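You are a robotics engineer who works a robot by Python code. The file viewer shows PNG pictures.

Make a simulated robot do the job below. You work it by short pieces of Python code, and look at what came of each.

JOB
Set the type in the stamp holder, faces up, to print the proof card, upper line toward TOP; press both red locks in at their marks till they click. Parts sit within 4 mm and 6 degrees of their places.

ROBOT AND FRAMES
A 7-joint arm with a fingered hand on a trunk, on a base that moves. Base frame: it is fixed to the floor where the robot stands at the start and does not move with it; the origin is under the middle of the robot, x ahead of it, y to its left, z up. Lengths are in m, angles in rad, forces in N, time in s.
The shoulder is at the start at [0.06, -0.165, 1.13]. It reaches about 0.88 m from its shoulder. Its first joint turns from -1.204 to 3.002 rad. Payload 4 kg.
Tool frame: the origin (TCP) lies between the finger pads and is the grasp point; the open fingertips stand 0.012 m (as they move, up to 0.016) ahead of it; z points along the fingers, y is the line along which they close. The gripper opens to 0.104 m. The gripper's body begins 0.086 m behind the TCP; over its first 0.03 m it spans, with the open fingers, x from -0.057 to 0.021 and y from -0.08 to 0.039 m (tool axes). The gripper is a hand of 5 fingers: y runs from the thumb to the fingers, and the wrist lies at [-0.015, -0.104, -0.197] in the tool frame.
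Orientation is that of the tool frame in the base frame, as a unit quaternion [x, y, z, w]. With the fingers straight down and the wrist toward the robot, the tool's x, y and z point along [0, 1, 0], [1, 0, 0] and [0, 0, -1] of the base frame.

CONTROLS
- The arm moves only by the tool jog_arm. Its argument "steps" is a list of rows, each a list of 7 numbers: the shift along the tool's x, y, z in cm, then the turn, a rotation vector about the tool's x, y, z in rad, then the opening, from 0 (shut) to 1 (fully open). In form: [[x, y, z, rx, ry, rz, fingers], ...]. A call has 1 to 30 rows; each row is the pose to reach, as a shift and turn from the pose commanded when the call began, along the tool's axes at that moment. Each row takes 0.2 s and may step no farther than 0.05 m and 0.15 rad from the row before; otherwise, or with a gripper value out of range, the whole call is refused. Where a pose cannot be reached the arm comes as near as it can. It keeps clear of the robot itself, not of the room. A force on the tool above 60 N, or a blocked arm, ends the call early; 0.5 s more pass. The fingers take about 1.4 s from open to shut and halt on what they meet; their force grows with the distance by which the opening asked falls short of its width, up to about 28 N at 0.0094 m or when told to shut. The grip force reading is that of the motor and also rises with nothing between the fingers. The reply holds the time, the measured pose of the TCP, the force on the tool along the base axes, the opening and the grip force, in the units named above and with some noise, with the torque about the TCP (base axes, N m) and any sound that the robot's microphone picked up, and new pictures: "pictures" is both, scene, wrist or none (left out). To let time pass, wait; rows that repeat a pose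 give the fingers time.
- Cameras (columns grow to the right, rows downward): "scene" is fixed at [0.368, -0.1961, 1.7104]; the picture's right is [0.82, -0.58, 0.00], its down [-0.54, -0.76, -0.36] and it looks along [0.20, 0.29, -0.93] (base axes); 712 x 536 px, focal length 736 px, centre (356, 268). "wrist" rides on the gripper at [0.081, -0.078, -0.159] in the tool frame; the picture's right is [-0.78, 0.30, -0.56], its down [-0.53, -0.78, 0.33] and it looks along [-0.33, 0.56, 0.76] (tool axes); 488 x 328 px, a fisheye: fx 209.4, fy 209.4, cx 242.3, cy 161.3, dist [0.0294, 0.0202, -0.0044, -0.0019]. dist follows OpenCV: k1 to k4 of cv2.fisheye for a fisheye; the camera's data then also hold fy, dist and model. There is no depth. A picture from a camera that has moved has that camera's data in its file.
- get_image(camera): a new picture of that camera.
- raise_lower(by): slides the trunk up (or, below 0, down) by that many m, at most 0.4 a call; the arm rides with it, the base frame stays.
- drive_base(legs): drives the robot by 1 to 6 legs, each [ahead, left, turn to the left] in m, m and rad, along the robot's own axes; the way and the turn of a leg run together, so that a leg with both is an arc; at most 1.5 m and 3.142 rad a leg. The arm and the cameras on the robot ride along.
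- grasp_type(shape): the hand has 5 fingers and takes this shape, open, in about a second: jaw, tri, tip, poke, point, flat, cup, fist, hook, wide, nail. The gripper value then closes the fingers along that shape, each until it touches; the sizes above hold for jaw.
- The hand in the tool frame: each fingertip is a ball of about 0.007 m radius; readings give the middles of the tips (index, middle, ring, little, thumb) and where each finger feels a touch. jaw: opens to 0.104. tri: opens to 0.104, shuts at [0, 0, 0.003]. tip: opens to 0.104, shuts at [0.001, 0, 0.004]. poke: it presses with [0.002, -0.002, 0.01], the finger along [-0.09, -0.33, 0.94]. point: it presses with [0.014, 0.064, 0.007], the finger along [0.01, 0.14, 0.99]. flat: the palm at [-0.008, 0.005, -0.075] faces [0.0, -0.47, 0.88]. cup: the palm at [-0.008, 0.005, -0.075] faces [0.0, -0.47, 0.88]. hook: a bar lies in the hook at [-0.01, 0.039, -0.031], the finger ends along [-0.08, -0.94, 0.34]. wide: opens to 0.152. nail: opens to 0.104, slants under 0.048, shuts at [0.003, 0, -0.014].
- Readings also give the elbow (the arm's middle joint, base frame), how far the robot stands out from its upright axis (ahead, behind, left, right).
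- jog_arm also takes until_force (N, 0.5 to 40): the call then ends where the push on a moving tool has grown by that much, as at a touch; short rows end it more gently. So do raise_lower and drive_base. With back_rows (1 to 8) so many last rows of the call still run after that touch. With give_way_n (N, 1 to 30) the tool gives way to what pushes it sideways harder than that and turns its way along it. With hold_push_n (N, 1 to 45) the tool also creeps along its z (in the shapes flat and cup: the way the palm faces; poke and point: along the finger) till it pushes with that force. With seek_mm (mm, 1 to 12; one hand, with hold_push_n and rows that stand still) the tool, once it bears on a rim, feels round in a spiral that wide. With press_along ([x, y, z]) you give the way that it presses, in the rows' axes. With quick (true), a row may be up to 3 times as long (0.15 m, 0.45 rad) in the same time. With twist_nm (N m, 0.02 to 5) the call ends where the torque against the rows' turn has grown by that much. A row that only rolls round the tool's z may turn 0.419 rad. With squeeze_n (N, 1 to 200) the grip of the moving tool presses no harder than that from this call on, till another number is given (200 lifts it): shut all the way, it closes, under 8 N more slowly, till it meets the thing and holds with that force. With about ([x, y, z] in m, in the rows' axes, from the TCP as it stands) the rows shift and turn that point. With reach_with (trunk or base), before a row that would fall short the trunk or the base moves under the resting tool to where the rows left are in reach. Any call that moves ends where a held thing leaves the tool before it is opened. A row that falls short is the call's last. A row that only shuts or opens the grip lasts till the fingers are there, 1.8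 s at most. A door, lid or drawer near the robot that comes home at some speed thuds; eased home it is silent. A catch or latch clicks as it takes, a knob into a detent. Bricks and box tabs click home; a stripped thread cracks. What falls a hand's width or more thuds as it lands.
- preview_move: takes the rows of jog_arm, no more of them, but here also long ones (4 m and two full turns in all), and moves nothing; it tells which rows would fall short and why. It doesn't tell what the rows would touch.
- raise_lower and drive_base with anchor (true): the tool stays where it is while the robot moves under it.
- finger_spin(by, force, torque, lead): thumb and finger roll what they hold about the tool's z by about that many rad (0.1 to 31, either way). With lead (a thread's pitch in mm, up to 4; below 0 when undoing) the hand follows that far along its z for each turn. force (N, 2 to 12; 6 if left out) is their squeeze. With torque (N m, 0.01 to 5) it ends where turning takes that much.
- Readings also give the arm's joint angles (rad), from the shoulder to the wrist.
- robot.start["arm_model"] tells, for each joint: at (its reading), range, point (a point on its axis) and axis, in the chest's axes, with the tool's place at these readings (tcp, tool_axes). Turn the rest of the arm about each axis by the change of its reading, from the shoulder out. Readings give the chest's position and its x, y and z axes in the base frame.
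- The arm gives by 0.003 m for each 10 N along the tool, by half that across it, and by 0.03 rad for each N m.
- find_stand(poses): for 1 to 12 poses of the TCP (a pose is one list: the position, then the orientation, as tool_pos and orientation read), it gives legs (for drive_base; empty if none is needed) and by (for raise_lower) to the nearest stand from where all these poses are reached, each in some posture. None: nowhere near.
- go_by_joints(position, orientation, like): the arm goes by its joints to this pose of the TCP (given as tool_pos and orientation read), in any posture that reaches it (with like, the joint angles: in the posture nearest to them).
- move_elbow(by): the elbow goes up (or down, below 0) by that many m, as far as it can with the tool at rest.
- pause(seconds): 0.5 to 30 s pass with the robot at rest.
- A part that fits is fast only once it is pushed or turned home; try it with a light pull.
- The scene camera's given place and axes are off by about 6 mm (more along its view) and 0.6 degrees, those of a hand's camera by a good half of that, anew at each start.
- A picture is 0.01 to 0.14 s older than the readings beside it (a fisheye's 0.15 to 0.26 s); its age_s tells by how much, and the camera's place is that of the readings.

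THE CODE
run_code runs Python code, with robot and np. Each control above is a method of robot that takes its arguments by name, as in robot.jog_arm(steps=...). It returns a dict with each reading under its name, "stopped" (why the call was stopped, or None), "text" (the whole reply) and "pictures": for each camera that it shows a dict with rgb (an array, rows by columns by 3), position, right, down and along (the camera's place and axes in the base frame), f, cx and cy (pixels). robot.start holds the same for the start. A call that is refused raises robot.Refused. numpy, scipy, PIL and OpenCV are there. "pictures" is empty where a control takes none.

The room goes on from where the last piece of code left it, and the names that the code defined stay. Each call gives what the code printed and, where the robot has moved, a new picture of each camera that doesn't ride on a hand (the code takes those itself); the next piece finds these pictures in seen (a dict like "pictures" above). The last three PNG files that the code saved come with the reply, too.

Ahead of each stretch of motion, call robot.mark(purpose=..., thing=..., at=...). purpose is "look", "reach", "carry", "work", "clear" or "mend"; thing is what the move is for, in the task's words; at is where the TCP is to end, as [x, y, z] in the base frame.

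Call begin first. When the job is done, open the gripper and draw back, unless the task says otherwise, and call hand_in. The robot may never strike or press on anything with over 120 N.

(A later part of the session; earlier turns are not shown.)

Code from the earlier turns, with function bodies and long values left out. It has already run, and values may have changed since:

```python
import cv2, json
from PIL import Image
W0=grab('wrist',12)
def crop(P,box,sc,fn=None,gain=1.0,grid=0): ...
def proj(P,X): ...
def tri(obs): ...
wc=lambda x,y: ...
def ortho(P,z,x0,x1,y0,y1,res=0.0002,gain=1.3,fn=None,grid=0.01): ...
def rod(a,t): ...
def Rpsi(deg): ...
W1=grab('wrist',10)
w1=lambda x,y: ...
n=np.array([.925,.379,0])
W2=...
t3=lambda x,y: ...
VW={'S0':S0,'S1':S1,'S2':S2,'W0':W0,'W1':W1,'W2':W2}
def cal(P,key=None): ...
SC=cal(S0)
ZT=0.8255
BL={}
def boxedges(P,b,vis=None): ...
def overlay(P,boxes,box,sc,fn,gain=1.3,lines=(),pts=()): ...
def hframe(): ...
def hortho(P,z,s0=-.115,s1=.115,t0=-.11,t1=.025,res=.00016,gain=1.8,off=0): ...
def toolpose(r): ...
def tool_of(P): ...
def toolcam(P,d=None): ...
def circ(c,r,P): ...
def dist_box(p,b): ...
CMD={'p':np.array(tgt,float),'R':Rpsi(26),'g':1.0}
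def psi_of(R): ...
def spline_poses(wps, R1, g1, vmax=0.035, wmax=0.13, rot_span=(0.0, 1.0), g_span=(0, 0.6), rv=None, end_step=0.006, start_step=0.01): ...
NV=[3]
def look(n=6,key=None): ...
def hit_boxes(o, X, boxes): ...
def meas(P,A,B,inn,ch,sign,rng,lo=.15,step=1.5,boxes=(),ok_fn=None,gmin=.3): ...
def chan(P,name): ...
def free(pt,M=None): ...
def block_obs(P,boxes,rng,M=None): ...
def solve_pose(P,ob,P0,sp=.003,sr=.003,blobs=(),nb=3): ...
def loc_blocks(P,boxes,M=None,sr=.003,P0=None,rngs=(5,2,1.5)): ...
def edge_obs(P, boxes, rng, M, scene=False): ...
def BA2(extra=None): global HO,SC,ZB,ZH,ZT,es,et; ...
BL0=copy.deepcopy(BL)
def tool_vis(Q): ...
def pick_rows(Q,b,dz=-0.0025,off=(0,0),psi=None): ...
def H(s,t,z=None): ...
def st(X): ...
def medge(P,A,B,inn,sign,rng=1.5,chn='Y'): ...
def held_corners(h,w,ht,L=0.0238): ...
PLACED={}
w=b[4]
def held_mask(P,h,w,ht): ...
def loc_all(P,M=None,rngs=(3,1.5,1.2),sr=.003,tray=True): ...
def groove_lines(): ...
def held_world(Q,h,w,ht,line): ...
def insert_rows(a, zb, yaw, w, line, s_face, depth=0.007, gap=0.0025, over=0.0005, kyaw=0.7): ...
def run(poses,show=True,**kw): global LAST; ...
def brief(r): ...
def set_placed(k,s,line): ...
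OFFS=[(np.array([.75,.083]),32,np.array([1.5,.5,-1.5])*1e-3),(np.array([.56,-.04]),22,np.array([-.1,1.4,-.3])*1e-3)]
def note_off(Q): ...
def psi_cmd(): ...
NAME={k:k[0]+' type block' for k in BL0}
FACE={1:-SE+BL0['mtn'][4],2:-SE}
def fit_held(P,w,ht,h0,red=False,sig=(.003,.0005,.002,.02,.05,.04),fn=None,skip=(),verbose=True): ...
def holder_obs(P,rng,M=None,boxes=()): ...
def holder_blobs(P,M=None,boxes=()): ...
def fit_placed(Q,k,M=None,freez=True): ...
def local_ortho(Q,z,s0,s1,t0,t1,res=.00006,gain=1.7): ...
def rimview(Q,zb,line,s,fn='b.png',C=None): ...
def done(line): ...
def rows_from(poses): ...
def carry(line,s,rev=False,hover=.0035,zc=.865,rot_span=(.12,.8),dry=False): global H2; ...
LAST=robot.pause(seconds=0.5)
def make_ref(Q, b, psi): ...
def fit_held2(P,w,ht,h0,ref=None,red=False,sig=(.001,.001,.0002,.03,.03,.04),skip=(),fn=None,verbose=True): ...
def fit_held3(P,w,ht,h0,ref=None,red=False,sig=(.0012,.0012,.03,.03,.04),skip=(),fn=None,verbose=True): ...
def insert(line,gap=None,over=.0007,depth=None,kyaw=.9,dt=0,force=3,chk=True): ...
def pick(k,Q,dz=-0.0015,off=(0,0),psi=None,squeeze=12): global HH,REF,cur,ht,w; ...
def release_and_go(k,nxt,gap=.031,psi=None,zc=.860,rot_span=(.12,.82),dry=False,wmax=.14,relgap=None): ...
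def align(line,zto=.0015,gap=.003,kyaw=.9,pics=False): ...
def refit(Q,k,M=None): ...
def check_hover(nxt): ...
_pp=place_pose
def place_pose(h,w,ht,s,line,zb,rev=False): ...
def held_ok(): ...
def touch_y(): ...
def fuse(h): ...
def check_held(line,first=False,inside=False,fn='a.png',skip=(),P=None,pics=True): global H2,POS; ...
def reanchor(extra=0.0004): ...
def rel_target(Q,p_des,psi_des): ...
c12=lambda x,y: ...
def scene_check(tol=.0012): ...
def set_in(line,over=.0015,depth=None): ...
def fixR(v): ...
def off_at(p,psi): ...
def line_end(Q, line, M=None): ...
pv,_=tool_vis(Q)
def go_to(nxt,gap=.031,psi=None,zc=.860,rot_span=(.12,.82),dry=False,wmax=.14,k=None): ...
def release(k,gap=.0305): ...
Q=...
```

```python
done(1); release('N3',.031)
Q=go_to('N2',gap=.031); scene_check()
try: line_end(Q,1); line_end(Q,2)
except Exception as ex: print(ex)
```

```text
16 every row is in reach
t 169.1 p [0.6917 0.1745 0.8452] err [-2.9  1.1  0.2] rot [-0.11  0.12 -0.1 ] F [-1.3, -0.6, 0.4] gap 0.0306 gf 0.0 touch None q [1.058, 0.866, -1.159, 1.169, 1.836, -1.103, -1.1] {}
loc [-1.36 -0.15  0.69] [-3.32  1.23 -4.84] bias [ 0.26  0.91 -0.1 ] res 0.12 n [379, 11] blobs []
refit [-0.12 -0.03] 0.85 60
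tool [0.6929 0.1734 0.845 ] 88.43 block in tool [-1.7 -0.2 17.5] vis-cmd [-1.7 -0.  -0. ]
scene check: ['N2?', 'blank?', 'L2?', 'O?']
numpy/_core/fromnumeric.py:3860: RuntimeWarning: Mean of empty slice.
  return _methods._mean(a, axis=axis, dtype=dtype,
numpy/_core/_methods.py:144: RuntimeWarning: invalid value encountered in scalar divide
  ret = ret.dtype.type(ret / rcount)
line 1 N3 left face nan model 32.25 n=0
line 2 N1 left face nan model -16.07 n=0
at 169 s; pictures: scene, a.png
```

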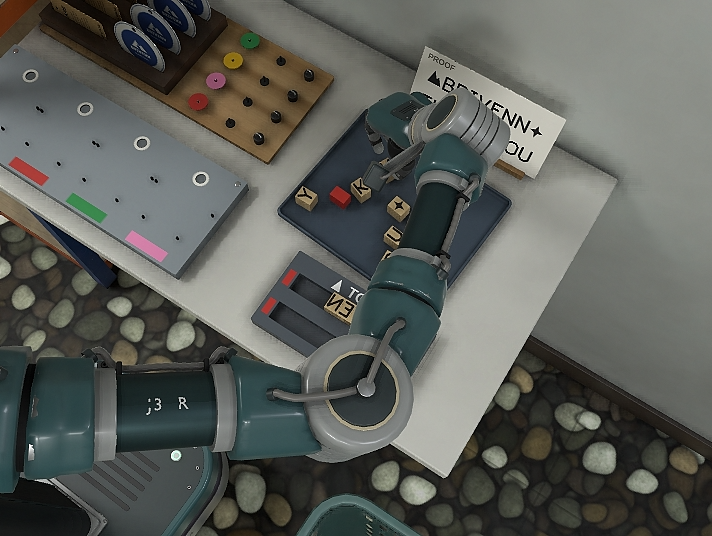

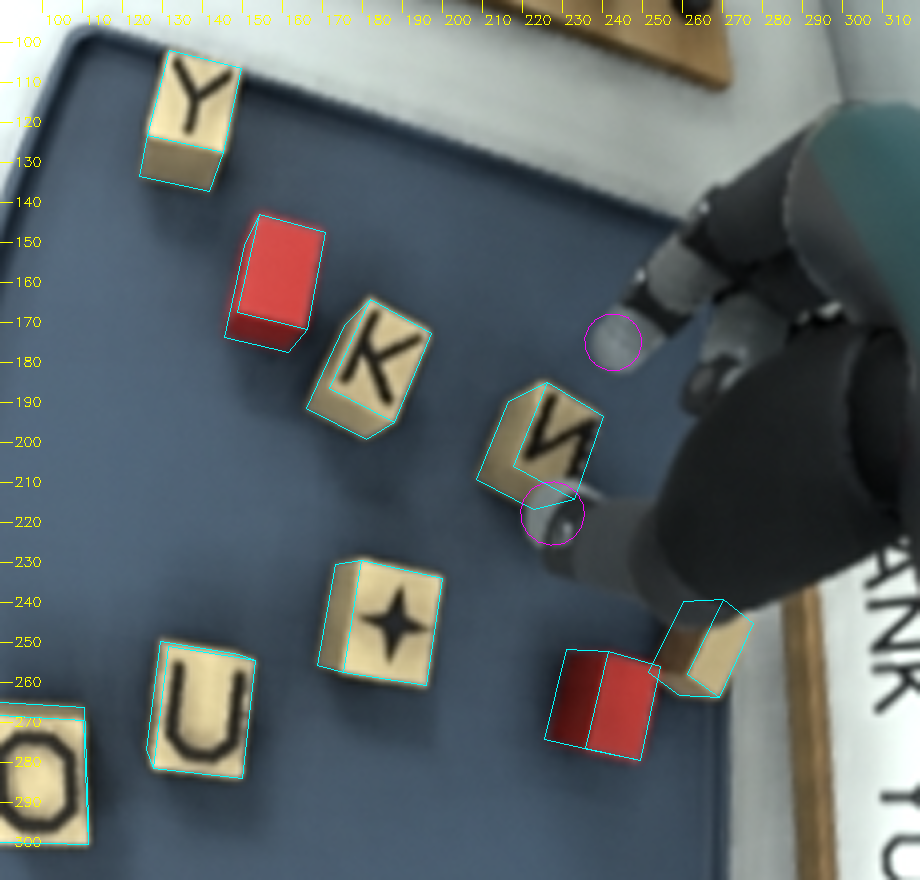

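```python
Q=pick('N2',Q,dz=-.0015,psi=88.8)
if held_ok():
    Q=carry(1,FACE[1]+w/2+.004,hover=.003)
    if Q is not None and held_ok(): r=set_in(1,over=.0018)
scene_check()
```

```text
corr [  1.7  -0.6 -19. ] 0.37
t 171.5 p [0.6938 0.173  0.8262] err [-2.5  0.2  0.2] rot [-0.11  0.34  0.11] F [-0.6, -0.3, 0.4] gap 0.019 gf 12.3 touch [[0.0012, 0.0109, 0.0037], [0.0006, -0.0128, 0.0031]] q [1.033, 0.838, -1.152, 1.119, 1.84, -1.096, -1.148] {}
loc [ 0.49 -0.37 -0.02] [-5.6   6.45 -5.17] bias [ 0.21  0.   -0.36] res 0.12 n [368, 0] blobs []
expected [ 0.81  0.15 -1.  ] vis-cmd [-0.9  0.1  0.5]
held top [ 0.71 -0.13 -1.  ] rot [-1.31  0.87 -2.04] bottom [ 1.03  0.35 19.91] bias [0.222 0.208 0.   ] photo 2.6 bot1:22/0.20 bot2:7/0.40 vert1:15/0.30 nvert1:2/0.20 botn1:1/-0.00 botn2:6/0.29 topf2:14/-0.24
16 every row is in reach
t 175.1 p [0.5156 0.0701 0.8415] err [-1.1  1.4  0.9] rot [-0.19  0.13  0.17] F [-0.6, 0.4, -0.5] gap 0.0187 gf 11.9 touch [[0.0006, 0.0108, 0.0036], [0.0017, -0.0135, 0.0036]] q [0.73, 1.517, -1.292, 2.271, 0.508, -0.822, 1.175] {}
held top [ 1.19 -0.04 -1.  ] rot [-0.39  1.33 -0.67] bottom [ 1.67  0.1  19.91] bias [0.235 0.139 0.002] photo 2.6 bot1:28/0.29 vert1:15/0.19 nvert1:4/0.19 botn1:6/0.25 botn2:4/0.60 topf2:14/-0.45
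touch y -1.15 vis y -0.01 -> dy -0.18
loc [ 0.88 -2.1   0.66] [-2.9  -0.91  0.03] bias [ 0.19 -0.12 -0.19] res 0.1 n [149, 115] blobs [[0.02, -0.07], [0.0, -0.03]]
block bottom: s 45.71 (right face 36.82, left 54.60) t off 0.30  z over rim 2.68 yaw 0.16 | vis-cmd [-0.6  2.3 -0.1]
tool s,t,z [ 43.95 -23.07] 22.23 cmd [ 41.54 -23.37] 22.36 face 32.25
t 176.8 p [0.5178 0.0646 0.8322] err [-1.2  1.8  1.8] rot [-0.12  0.22  0.41] F [-1.1, 2.7, -0.9] gap 0.0186 gf 12.0 touch [[0.0005, 0.0111, 0.0043], [0.0021, -0.0126, 0.0035]] q [0.71, 1.517, -1.3, 2.244, 0.485, -0.785, 1.182] {}
held top [ 1.76 -0.11 -1.37] rot [-0.63  1.81 -0.94] bottom [ 2.42  0.12 19.54] bias [ 0.228  0.03  -0.001] photo 2.7 vert1:15/0.30 nvert1:4/0.18 topf2:14/-0.50
loc [-0.92 -2.98  0.99] [-3.12 -1.61  0.98] bias [ 0.18 -0.13 -0.2 ] res 0.1 n [147, 144] blobs [[-0.01, -0.08], [0.01, -0.05]]
block bottom: s 41.25 (right face 32.36, left 50.13) t off 0.11  z over rim -7.27 yaw 0.51 | vis-cmd [-1.4  3.5  0.1]
tool s,t,z [ 38.88 -23.45] 12.28 cmd [ 35.17 -23.49] 12.23 face 32.25
IN
scene check: []
at 177 s; pictures: scene, a.png, b.png
```

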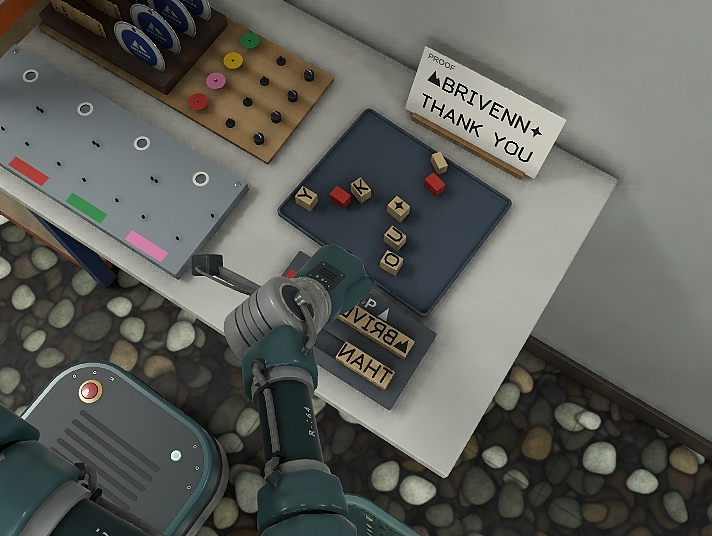

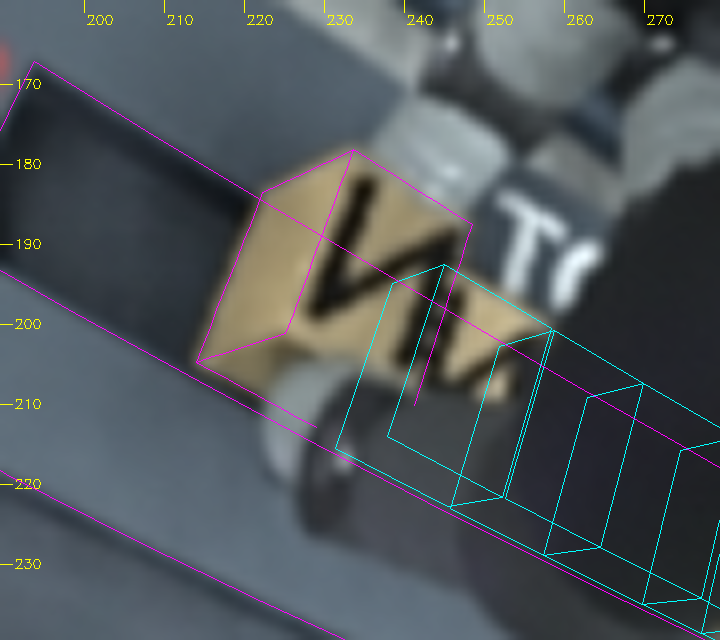

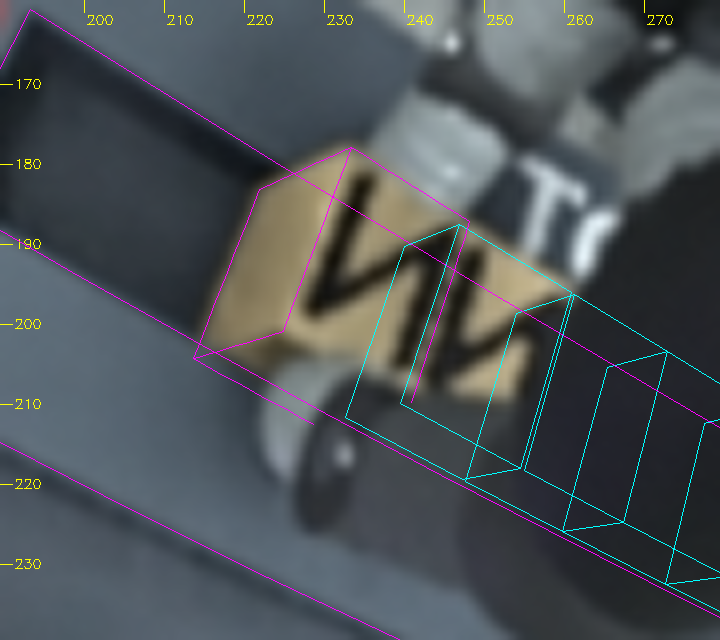

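```python
done(1); release('N2',.031)
Q=go_to('star',gap=.031); scene_check()
def face(Q,b,psi,dz=.001,res=.0001):
    R=Rpsi(psi); xs=np.arange(.013,-.013,-res); ys=np.arange(.015,-.015,-res)
    G=np.array([b[0],b[1],b[5]+dz])+xs[None,:,None]*R[:,0]+ys[:,None,None]*R[:,1]; uv=proj(Q,G).astype(np.float32)
    return np.clip(cv2.remap(Q['rgb'].astype(np.float32),uv[...,0],uv[...,1],cv2.INTER_CUBIC)*1.3,0,255).astype(np.uint8)
Q3=cal(VW['W3'],'W3')
rows=[]
for k in('star','O','N2','H','I'):
    f=face(Q3,BL0[k],BL0[k][2]); rows.append(np.vstack([f,f[::-1,::-1]]))
Image.fromarray(np.hstack(rows)).save('b.png')
```

```text
17 every row is in reach
t 181.9 p [0.6729 0.1174 0.8443] err [ 0.8  0.  -0.7] rot [-0.02  0.23 -0.  ] F [-0.1, 0.2, -0.3] gap 0.0293 gf 0.1 touch None q [1.033, 0.934, -1.129, 1.136, 1.93, -1.288, -1.412] {}
loc [ 0.91 -2.55 -1.16] [-9.26 -4.29 -3.05] bias [ 0.31 -0.08  0.19] res 0.13 n [273, 91] blobs [[0.01, 0.36], [-0.08, 0.4], [-0.54, -0.02], [-0.04, -0.55]]
refit [ 0.04 -0.13] 0.15 74
tool [0.672  0.1173 0.8462] 102.33 block in tool [ 0.2 -0.4 18.8] vis-cmd [-0.1 -0.   1.2]
scene check: ['blank?', 'L2?']
at 182 s; pictures: scene, a.png, b.png
```

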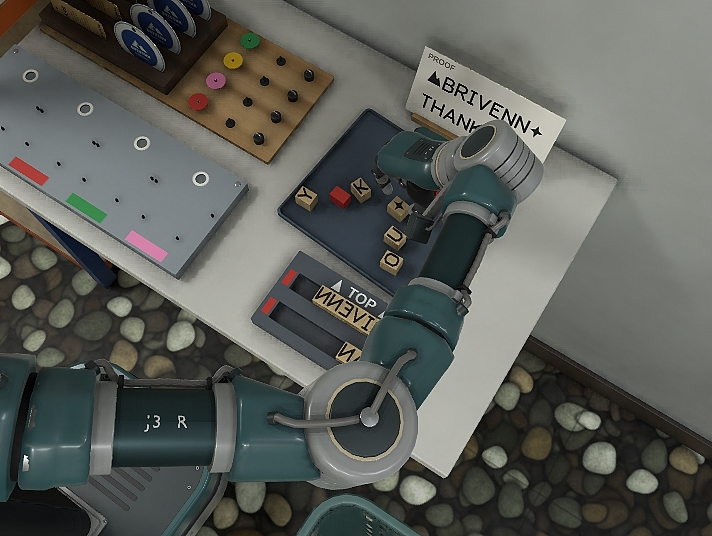

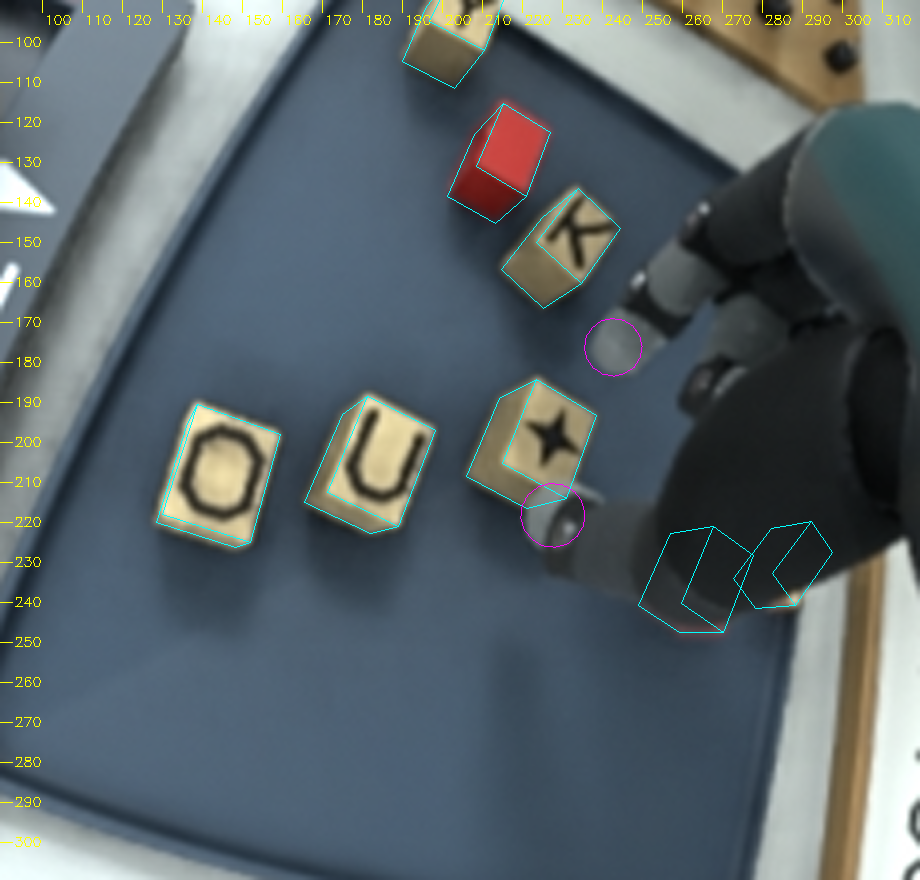

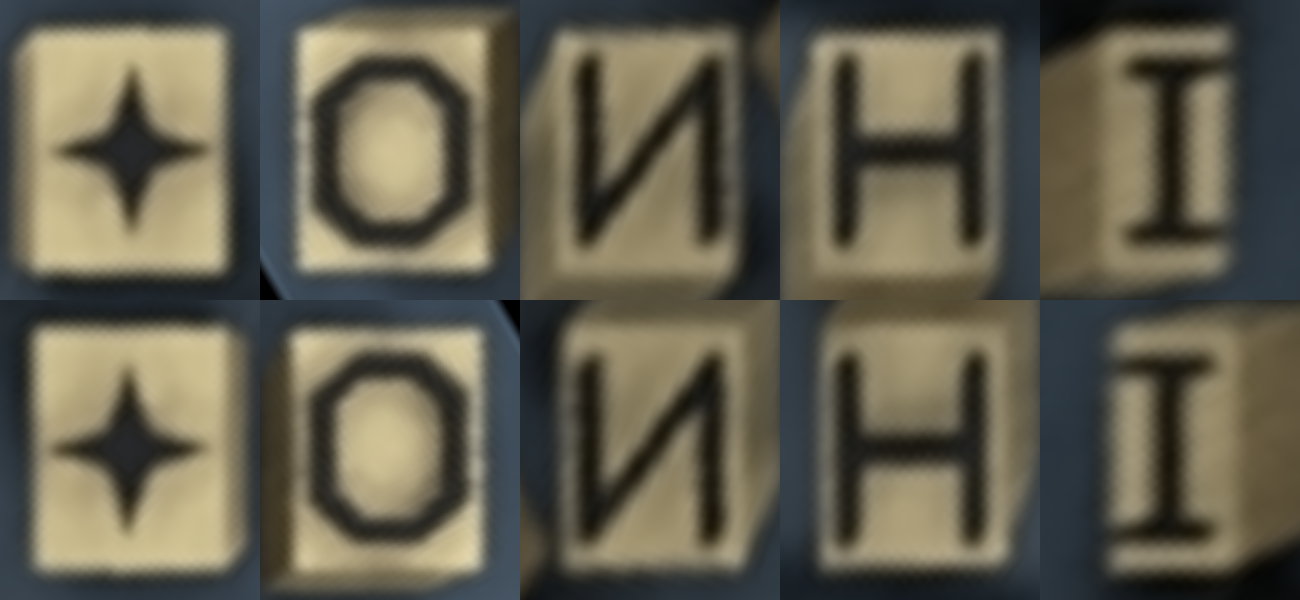

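```python
Q=pick('star',Q,dz=-.0015)
if held_ok():
    Q=carry(1,FACE[1]+w/2+.004,hover=.003)
    if Q is not None and held_ok(): r=set_in(1,over=.002)
scene_check()
```

```text
corr [ -0.1  -0.9 -20.3] -0.04
t 184.3 p [0.6702 0.117  0.8249] err [-1.9  0.6  0.2] rot [-0.02  0.23  0.04] F [0.1, -0.8, 0.0] gap 0.0186 gf 12.2 touch [[0.0001, 0.0117, 0.0039], [0.0004, -0.0132, 0.0033]] q [1.025, 0.923, -1.168, 1.108, 1.953, -1.255, -1.449] {}
loc [ 0.92 -1.03 -0.99] [-10.49  -3.95  -1.66] bias [ 0.32 -0.05  0.25] res 0.15 n [249, 75] blobs [[-0.06, 0.34], [-0.13, 0.38], [-0.58, 0.01], [0.02, -0.56]]
expected [-0.48  0.7  -2.26] vis-cmd [-0.5 -0.6  0.5]
held top [-0.89 -0.01 -2.26] rot [ 0.08 -0.03 -0.09] bottom [-0.9  -0.04 18.66] bias [0.293 0.2   0.005] photo 3.0 bot1:28/0.30 vert1:15/0.40 nvert1:6/0.24 botn1:8/0.39 in1:2/0.29 topr1:16/0.20 topf1:11/0.31 topf2:2/0.20
17 every row is in reach
t 187.9 p [0.5083 0.0875 0.8402] err [-0.4  0.1  0.4] rot [-0.09  0.06  0.44] F [0.8, -0.5, -0.5] gap 0.018 gf 12.0 touch [[0.0013, 0.0113, 0.0045], [0.0001, -0.0133, 0.0028]] q [0.684, 1.471, -1.248, 2.293, 0.48, -0.869, 1.194] {}
held top [-0.55 -0.25 -2.26] rot [-0.44  0.87 -1.49] bottom [-0.23 -0.09 18.66] bias [0.218 0.196 0.008] photo 2.3 bot1:28/0.30 vert1:15/0.20 nvert1:9/0.21 botn1:4/0.11 botn2:5/0.51 in1:1/0.70 topr2:9/0.20 topf1:2/0.20 topf2:20/-0.00
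touch y -0.87 vis y -0.21 -> dy 0.06
loc [ 0.52 -2.76  0.79] [-3.59 -2.3  -0.41] bias [ 0.29 -0.07 -0.24] res 0.08 n [90, 91] blobs [[0.08, -0.07], [-0.03, -0.0]]
block bottom: s 63.28 (right face 53.93, left 72.62) t off 0.11  z over rim 3.07 yaw 1.81 | vis-cmd [-0.2  1.8  0.3]
tool s,t,z [ 63.54 -23.3 ] 21.85 cmd [ 61.82 -23.79] 21.56 face 50.03
t 189.7 p [0.5093 0.0841 0.8326] err [-1.6  2.2  2.6] rot [0.1  0.35 0.16] F [-0.5, 1.8, -1.2] gap 0.0181 gf 12.1 touch [[0.0005, 0.011, 0.0045], [0.0014, -0.0128, 0.0028]] q [0.665, 1.466, -1.253, 2.276, 0.447, -0.869, 1.237] {}
held top [-0.43  0.1  -2.15] rot [-1.02 -0.38 -1.89] bottom [-0.56  0.48 18.77] bias [0.228 0.127 0.004] photo 2.0 vert1:15/0.21 nvert1:5/0.09 in1:9/0.80 topr2:2/0.25 topf1:3/-0.20 topf2:20/0.00
loc [-0.78 -2.18  1.35] [-3.37 -0.45  0.86] bias [ 0.28 -0.07 -0.21] res 0.08 n [93, 94] blobs [[0.05, -0.06], [-0.01, -0.04]]
block bottom: s 58.98 (right face 49.64, left 68.33) t off 0.86  z over rim -6.18 yaw 0.24 | vis-cmd [-0.7  3.6  0.8]
tool s,t,z [ 59.49 -23.03] 12.6 cmd [ 55.91 -23.77] 11.82 face 50.03
IN
scene check: []
at 190 s; pictures: scene, a.png, b.png
```

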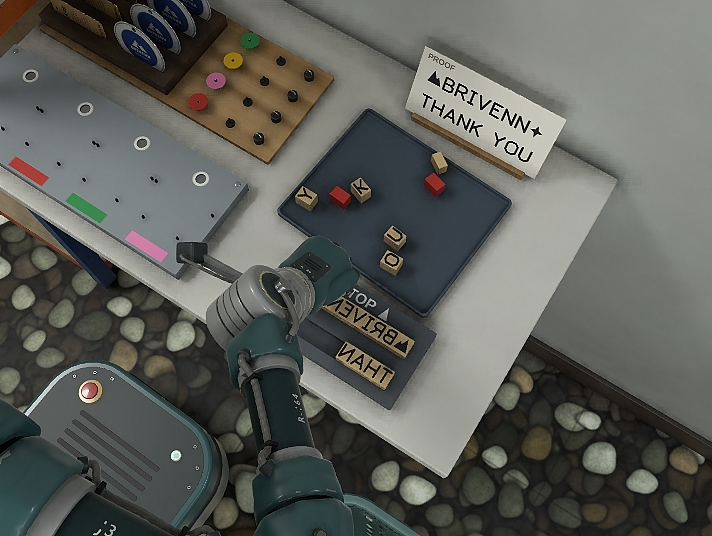

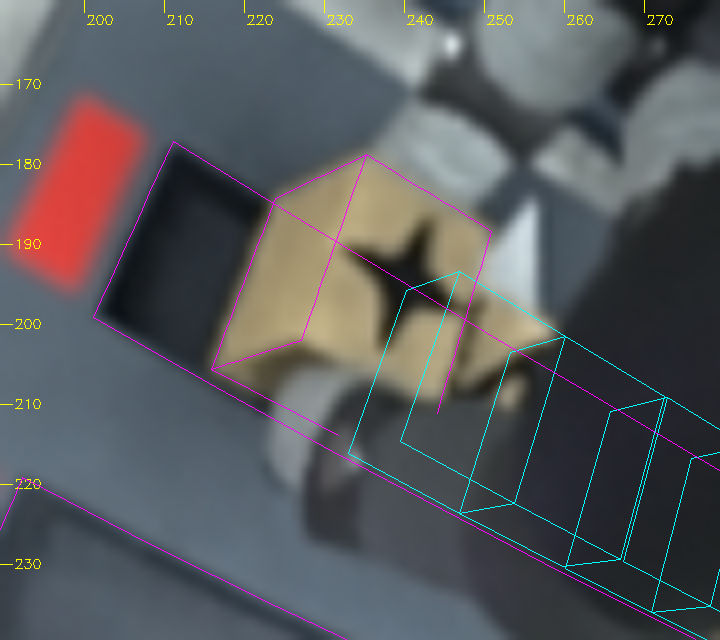

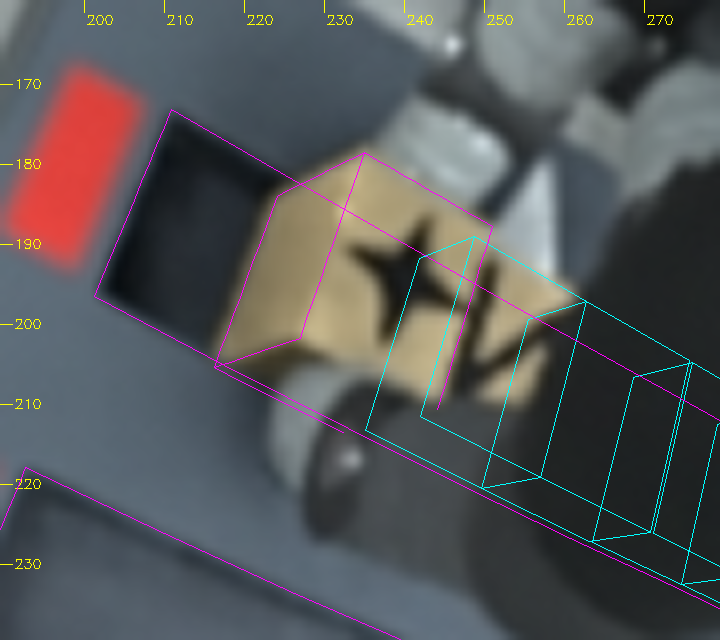

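```python
done(1); psK=BL['K'][2]-180
go_to('K',gap=.031,psi=psK,dry=True)
pv=robot.preview_move(steps=rows_from([(np.r_[BL['K'][:2],.826],Rpsi(psK),.3)]))['text']; print(pv)
if pv.startswith('every row'):
    release('star',.031)
    Q=go_to('K',gap=.031,psi=psK); scene_check()
```

```text
20 every row is in reach
every row is in reach
fingertips at the last pose, as now bent (base frame): [[0.646, 0.155, 0.823], [0.637, 0.172, 0.886], [0.62, 0.174, 0.893], [0.608, 0.174, 0.897], [0.645, 0.188, 0.824]]
20 every row is in reach
t 195.4 p [0.6437 0.169  0.8439] err [-1.4  0.7 -0.2] rot [-0.    0.23  0.09] F [-0.9, 0.3, 0.1] gap 0.0288 gf 0.0 touch None q [1.293, 0.593, -1.58, 1.354, 1.089, -1.944, 2.658] {}
loc [-0.53 -3.16 -0.37] [-1.15 -9.28 -3.44] bias [ 0.22  0.   -0.05] res 0.11 n [123, 0] blobs []
refit [0.1 0.1] -0.07 49
tool [0.6475 0.1696 0.8451] -88.04 block in tool [-1.   0.8 17.6] vis-cmd [2.4 1.3 0.9]
scene check: ['K?', 'Y?', 'L1?']
at 195 s; pictures: scene, a.png
```

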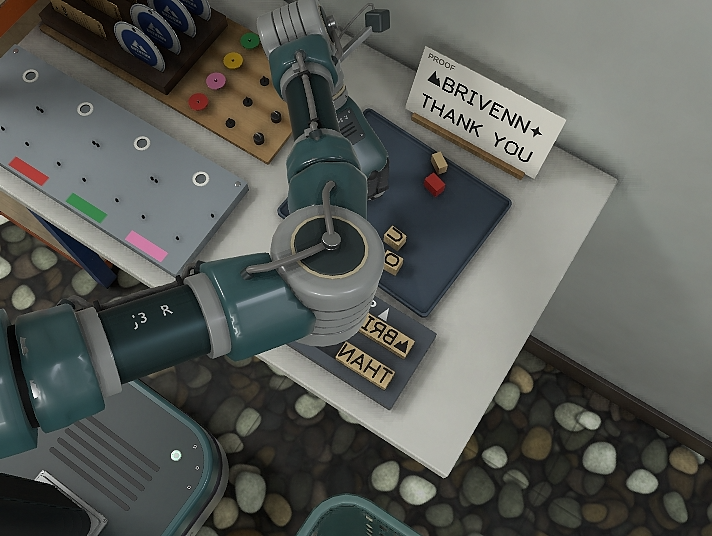

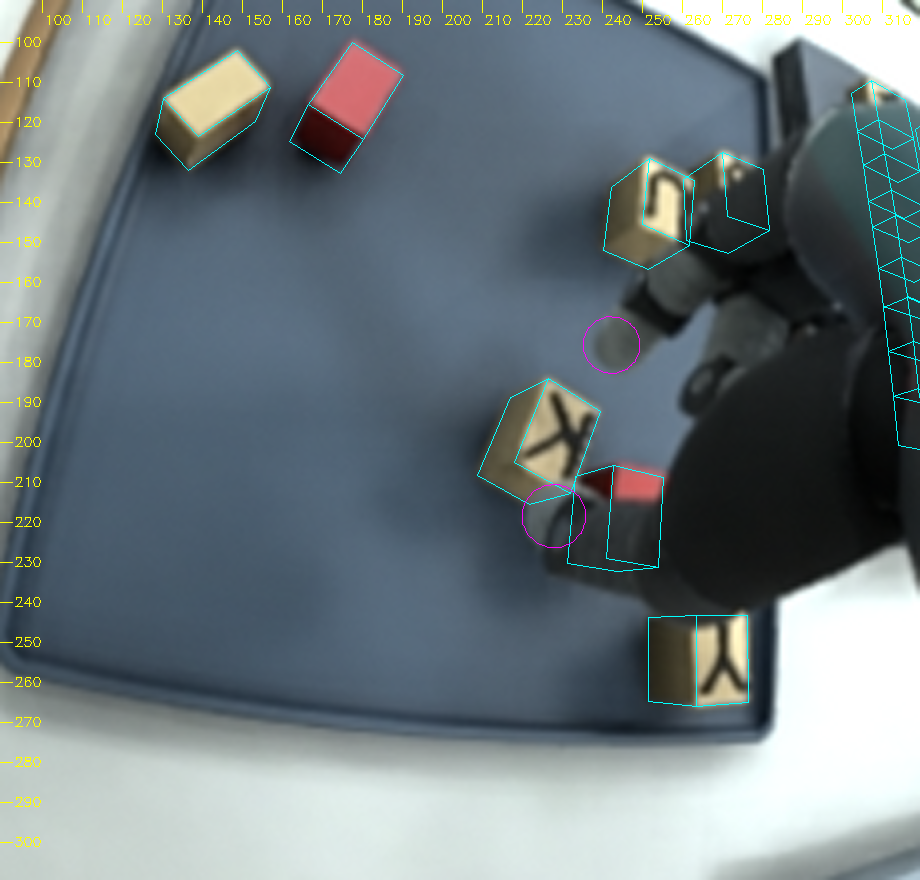

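```python
FACE[2]+=.0004
Q=pick('K',Q,dz=-.0015,psi=psK)
if held_ok():
    Q=carry(2,FACE[2]+w/2+.004,hover=.003)
    if Q is not None and held_ok(): r=set_in(2,over=.0018)
scene_check()
```

```text
corr [ -1.   -0.4 -19.1] -0.44
t 197.8 p [0.6438 0.1693 0.8259] err [-0.3  1.4  0.9] rot [-0.    0.23  0.53] F [-0.5, 0.7, -0.3] gap 0.0187 gf 11.6 touch [[0.0014, 0.0111, 0.0038], [-0.0005, -0.0131, 0.0033]] q [1.26, 0.581, -1.585, 1.325, 1.066, -1.911, 2.656] {}
loc [-1.46 -3.25 -0.35] [-6.26 -3.06 -4.91] bias [ 0.17 -0.   -0.03] res 0.12 n [102, 0] blobs []
expected [-0.92  0.59 -3.11] vis-cmd [ 3.3  1.6 -0.7]
held top [-0.7  -0.2  -3.11] rot [-0.15  0.28 -0.14] bottom [-0.59 -0.15 17.81] bias [0.312 0.378 0.01 ] photo 4.6 bot2:28/0.50 vert1:2/-0.90 vert2:13/0.29 nvert1:8/0.20 botn2:7/0.40 in1:24/0.40 topr2:1/-0.70 topf1:13/0.30 topf2:1/0.60
22 every row is in reach
t 202.3 p [0.4916 0.0095 0.842 ] err [0.5 1.3 2.4] rot [-0.06  0.32 -0.05] F [0.1, 0.1, 0.2] gap 0.0186 gf 11.8 touch [[0.0012, 0.0118, 0.0044], [0.0007, -0.0133, 0.0033]] q [1.326, 1.737, -1.946, 2.29, 0.543, -0.642, 1.04] {}
held top [-0.74 -0.08 -3.11] rot [ 1.46  1.95 -0.67] bottom [-0.04 -0.62 17.79] bias [0.311 0.195 0.007] photo 4.1 bot1:28/0.30 vert1:16/0.40 nvert1:9/0.19 botn1:5/0.40 botn2:3/0.70 topf2:12/-0.00
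touch y -0.87 vis y -0.25 -> dy 0.08
loc [ 0.27 -2.08  0.42] [-5.12 -1.18 -1.14] bias [ 0.19 -0.22 -0.11] res 0.1 n [110, 101] blobs [[0.03, -0.01], [0.02, 0.06]]
block bottom: s -2.46 (right face -10.70, left 5.79) t off -0.61  z over rim 6.00 yaw 0.58 | vis-cmd [-0.7  2.5  2.5]
tool s,t,z [ -2.37 -69.55] 23.94 cmd [ -4.94 -69.88] 21.41 face -15.67
STOPPED stopped in row 7: the force on the tool changed by as much as was asked; the commanded pose now lies on the row's line, as far along as the tool got
t 204.3 p [0.4929 0.0048 0.8297] err [-0.4  0.4  2. ] rot [0.06 0.09 0.31] F [-0.6, 1.9, 1.9] gap 0.0186 gf 12.1 touch [[0.0007, 0.0107, 0.0054], [0.0013, -0.0129, 0.0032]] q [1.314, 1.721, -1.974, 2.26, 0.48, -0.613, 1.093] {}
held top [ 0.15 -0.07 -2.95] rot [0.84 1.96 0.34] bottom [ 0.86 -0.38 17.95] bias [0.228 0.135 0.001] photo 3.7 vert1:16/0.21 nvert1:4/0.28 topf2:14/0.00
loc [-2.23 -2.13 -0.31] [-4.87  3.21  0.06] bias [ 0.16 -0.25 -0.08] res 0.09 n [120, 114] blobs [[0.05, 0.03], [0.06, 0.07]]
block bottom: s -6.85 (right face -15.10, left 1.39) t off 0.13  z over rim -7.11 yaw -0.85 | vis-cmd [-0.4  1.6  1.3]
tool s,t,z [ -7.64 -69.08] 10.84 cmd [ -9.26 -69.32] 9.54 face -15.67
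loc [-2.23 -2.13 -0.31] [-4.87  3.21  0.06] bias [ 0.16 -0.25 -0.08] res 0.09 n [120, 114] blobs [[0.05, 0.03], [0.06, 0.07]]
reanchor [ 0.4 -1.1 -0.1]
IN
scene check: []
at 204 s; pictures: scene, a.png, b.png
```

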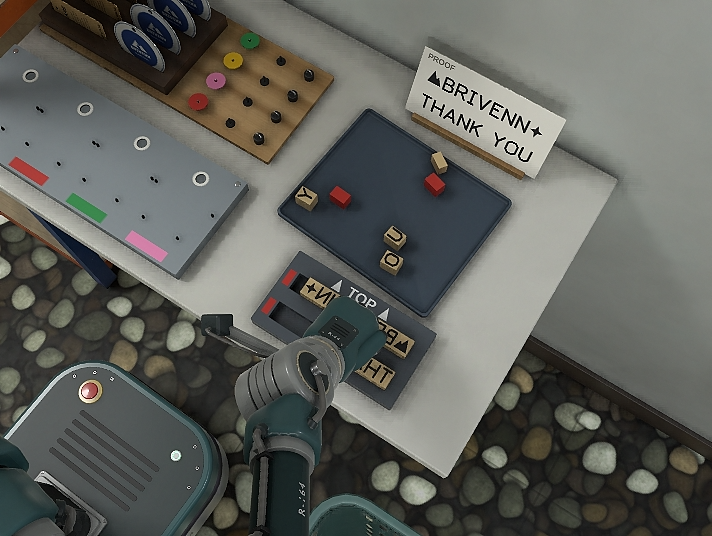

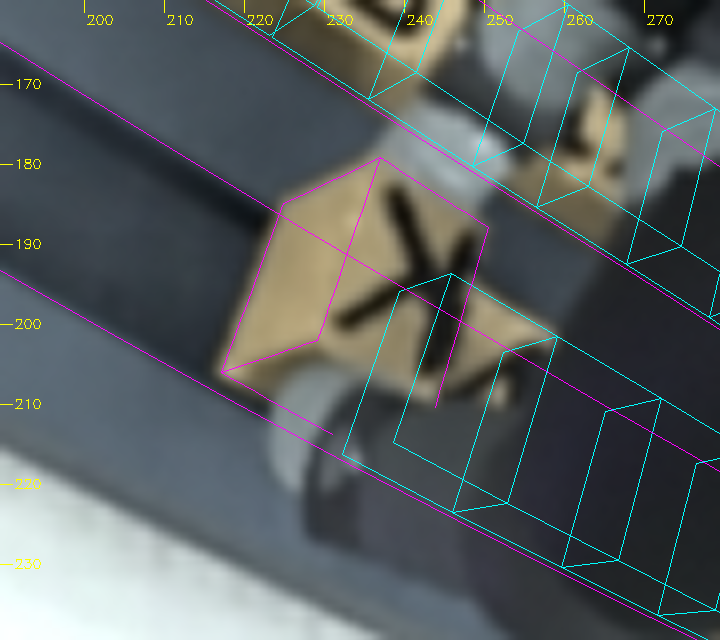

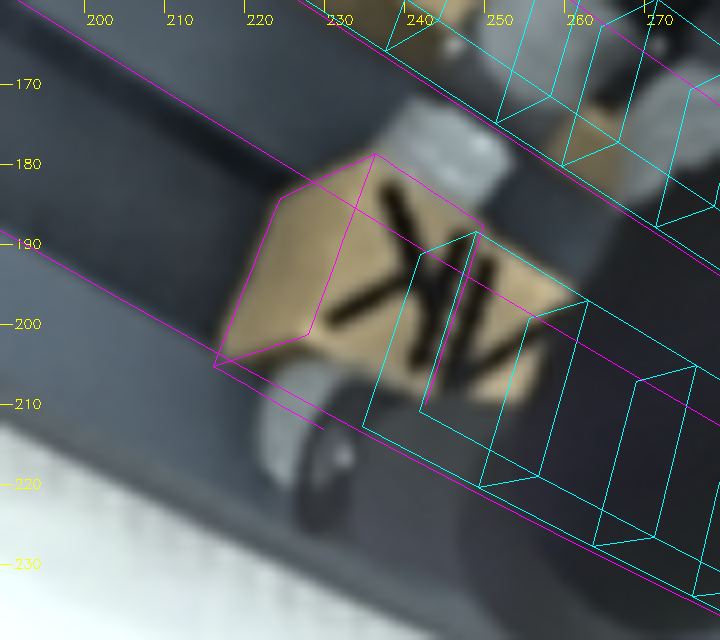

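```python
C0,C2=cal(W0,'W0'),cal(W2,'W2')
card={}
for nm,ob in {'TL':[(SC,425,45.5),(C2,*t3(668,181)),(C0,*t3(360,37))],'BL':[(SC,404,108),(C2,*t3(580,294)),(cal(W1,'W1'),*w1(522,88))],'TR':[(SC,565.5,119),(C0,*t3(580,115))],'BR':[(SC,534,178.5),(C0,*wc(972,213))]}.items():
    X,e=tri(ob); card[nm]=X; print(nm,X,np.round(e,4),'n.p',round(X@n,4))
b=BL['blank']; R=Rpsi(b[2]); p=np.array([b[0],b[1],b[5]-.0015])
for q in[(-.058,.03,-.04),(-.058,.04,-.06),(-.058,.0,-.06),(-.04,.04,-.035),(-.02,.04,-.03),(0,.03,.01),(-.058,.04,-.09)]:
    X=p+R@np.array(q); z0,z1=card['BL'][2],card['TL'][2]; u=np.clip((X[2]-z0)/(z1-z0),0,1); print(q,X.round(3),'to card',round((card['BL']@n)*(1-u)+(card['TL']@n)*u-X@n,3))
go_to('blank',dry=True)
```

```text
TL [0.8135 0.2572 0.9091] [0.0006 0.0008 0.0012] n.p 0.85
BL [0.7751 0.2418 0.8152] [0.0005 0.0002 0.0004] n.p 0.8086
TR [0.8918 0.0628 0.9094] [0.001 0.001] n.p 0.8487
BR [0.856  0.0477 0.8122] [0.0002 0.0002] n.p 0.8098
(-0.058, 0.03, -0.04) [0.825 0.158 0.863] to card 0.007
(-0.058, 0.04, -0.06) [0.827 0.167 0.883] to card 0.01
(-0.058, 0.0, -0.06) [0.818 0.128 0.883] to card 0.033
(-0.04, 0.04, -0.035) [0.809 0.172 0.858] to card 0.013
(-0.02, 0.04, -0.03) [0.79  0.176 0.853] to card 0.027
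(0, 0.03, 0.01) [0.768 0.171 0.813] to card 0.033
(-0.058, 0.04, -0.09) [0.827 0.167 0.913] to card 0.022
15 every row is in reach
at 204 s; pictures: scene
```

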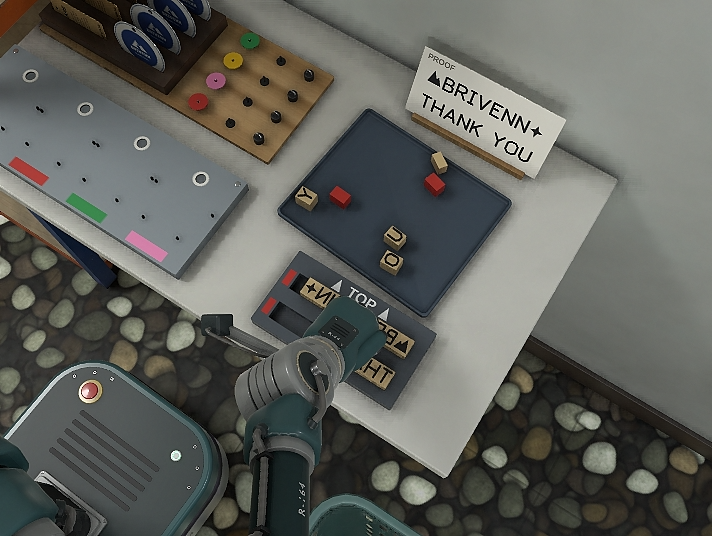

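```python
ks=[k for k in VW if 'read' in VW[k]]
def near(t): return min(ks,key=lambda k:abs(VW[k]['read']['time']-t))
keep=dict(BL); keepP=dict(PLACED)
ims=[]
for t,rem in((11.8,[]),(44.0,['mtn','B']),(195.4,[k for k in BL0 if k not in('K','blank','Y','O','U','L1','L2')])):
    BL.clear(); BL.update({k:v for k,v in BL0.items() if k not in rem and k!='L1'}); PLACED.clear()
    Qx=loc_all(VW[near(t)],rngs=(4,1.5,1.2)); print(Qx['position'])
    ims.append(ortho(Qx,0.809,0.735,0.805,0.10,0.19,res=.00018,gain=1.8))
BL.clear(); BL.update(keep); PLACED.update(keepP)
b=BL['blank']; R=Rpsi(b[2])
for im in ims:
    for sg in(1,-1):
        X=np.array([b[0],b[1],0])+R[:,1]*.0225*sg; cv2.circle(im,(int((0.19-X[1])/.00018),int((0.805-X[0])/.00018)),int(.007/.00018),(255,0,255),1)
Image.fromarray(np.hstack(ims)).save('a.png')
```

```text
loc [-0.41  0.17 -0.47] [0.26 3.52 0.67] bias [0.25 0.   0.  ] res 0.06 n [876, 0] blobs []
[0.6446 0.1043 1.0046]
loc [ 1.55 -2.56 -0.62] [-3.77 -2.17  2.34] bias [0.24 0.   0.  ] res 0.14 n [623, 0] blobs []
[0.6835 0.1226 1.0086]
loc [-0.58 -3.18 -0.36] [-1.23 -9.12 -3.52] bias [ 0.22 -0.   -0.06] res 0.11 n [124, 0] blobs []
[0.7209 0.2509 1.0014]
at 204 s; pictures: a.png
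```

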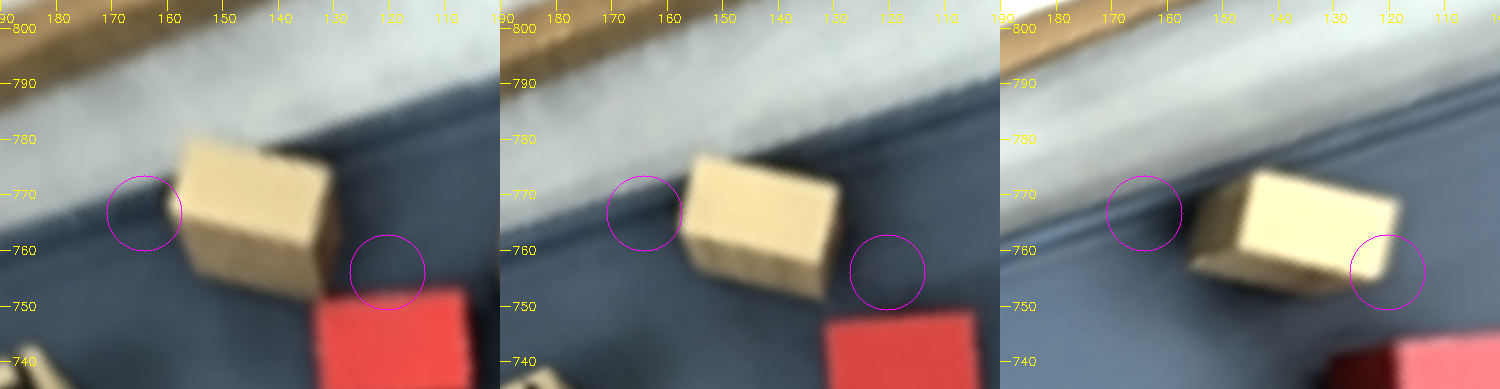

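```python
_Rpsi=Rpsi; TILT=[0.0]
def Rpsi(deg): return _Rpsi(deg)@rod(np.array([1.,0,0]),TILT[0])
_spl=spline_poses
def spline_poses(wps,R1,g1,rv=None,**kw):
    if rv is not None and np.linalg.norm(rv)<2.9: rv=None
    return _spl(wps,R1,g1,rv=rv,**kw)
def place_pose(h,w,ht,s,line,zb,rev=False):
    h=h.copy(); h[5]=.25*h[5]-np.radians(.4); h[3]=-TILT[0]+.5*(h[3]+TILT[0]); h[4]*=.5
    return _pp(h,w,ht,s,line,zb,rev)
FACE[2]+=.0003
done(2); release('K',.030)
TILT[0]=-np.radians(2.5)
Q=go_to('blank',gap=.030); scene_check()
P=VW['W%d'%(NV[0]-1)]; crop(P,(150,60,400,328),4,'b.png',1.4);
```

```text
15 every row is in reach
t 210.3 p [0.7593 0.1443 0.848 ] err [-2.   2.4  3.4] rot [-0.08 -0.04  0.2 ] F [0.6, 0.1, 0.3] gap 0.0311 gf 0.0 touch None q [1.297, 0.822, -1.553, 0.883, 2.201, -0.958, -1.21] {}
loc [-0.12  0.51  1.16] [ 0.24  6.75 -2.62] bias [0.26 0.   0.  ] res 0.13 n [176, 0] blobs []
refit [-0.19 -0.03] 0.82 54
tool [0.7606 0.1442 0.847 ] 76.72 block in tool [-0.8 -2.9 22.9] vis-cmd [-0.6  2.3  2.5]
scene check: ['blank?']
at 210 s; pictures: scene, a.png, b.png
```

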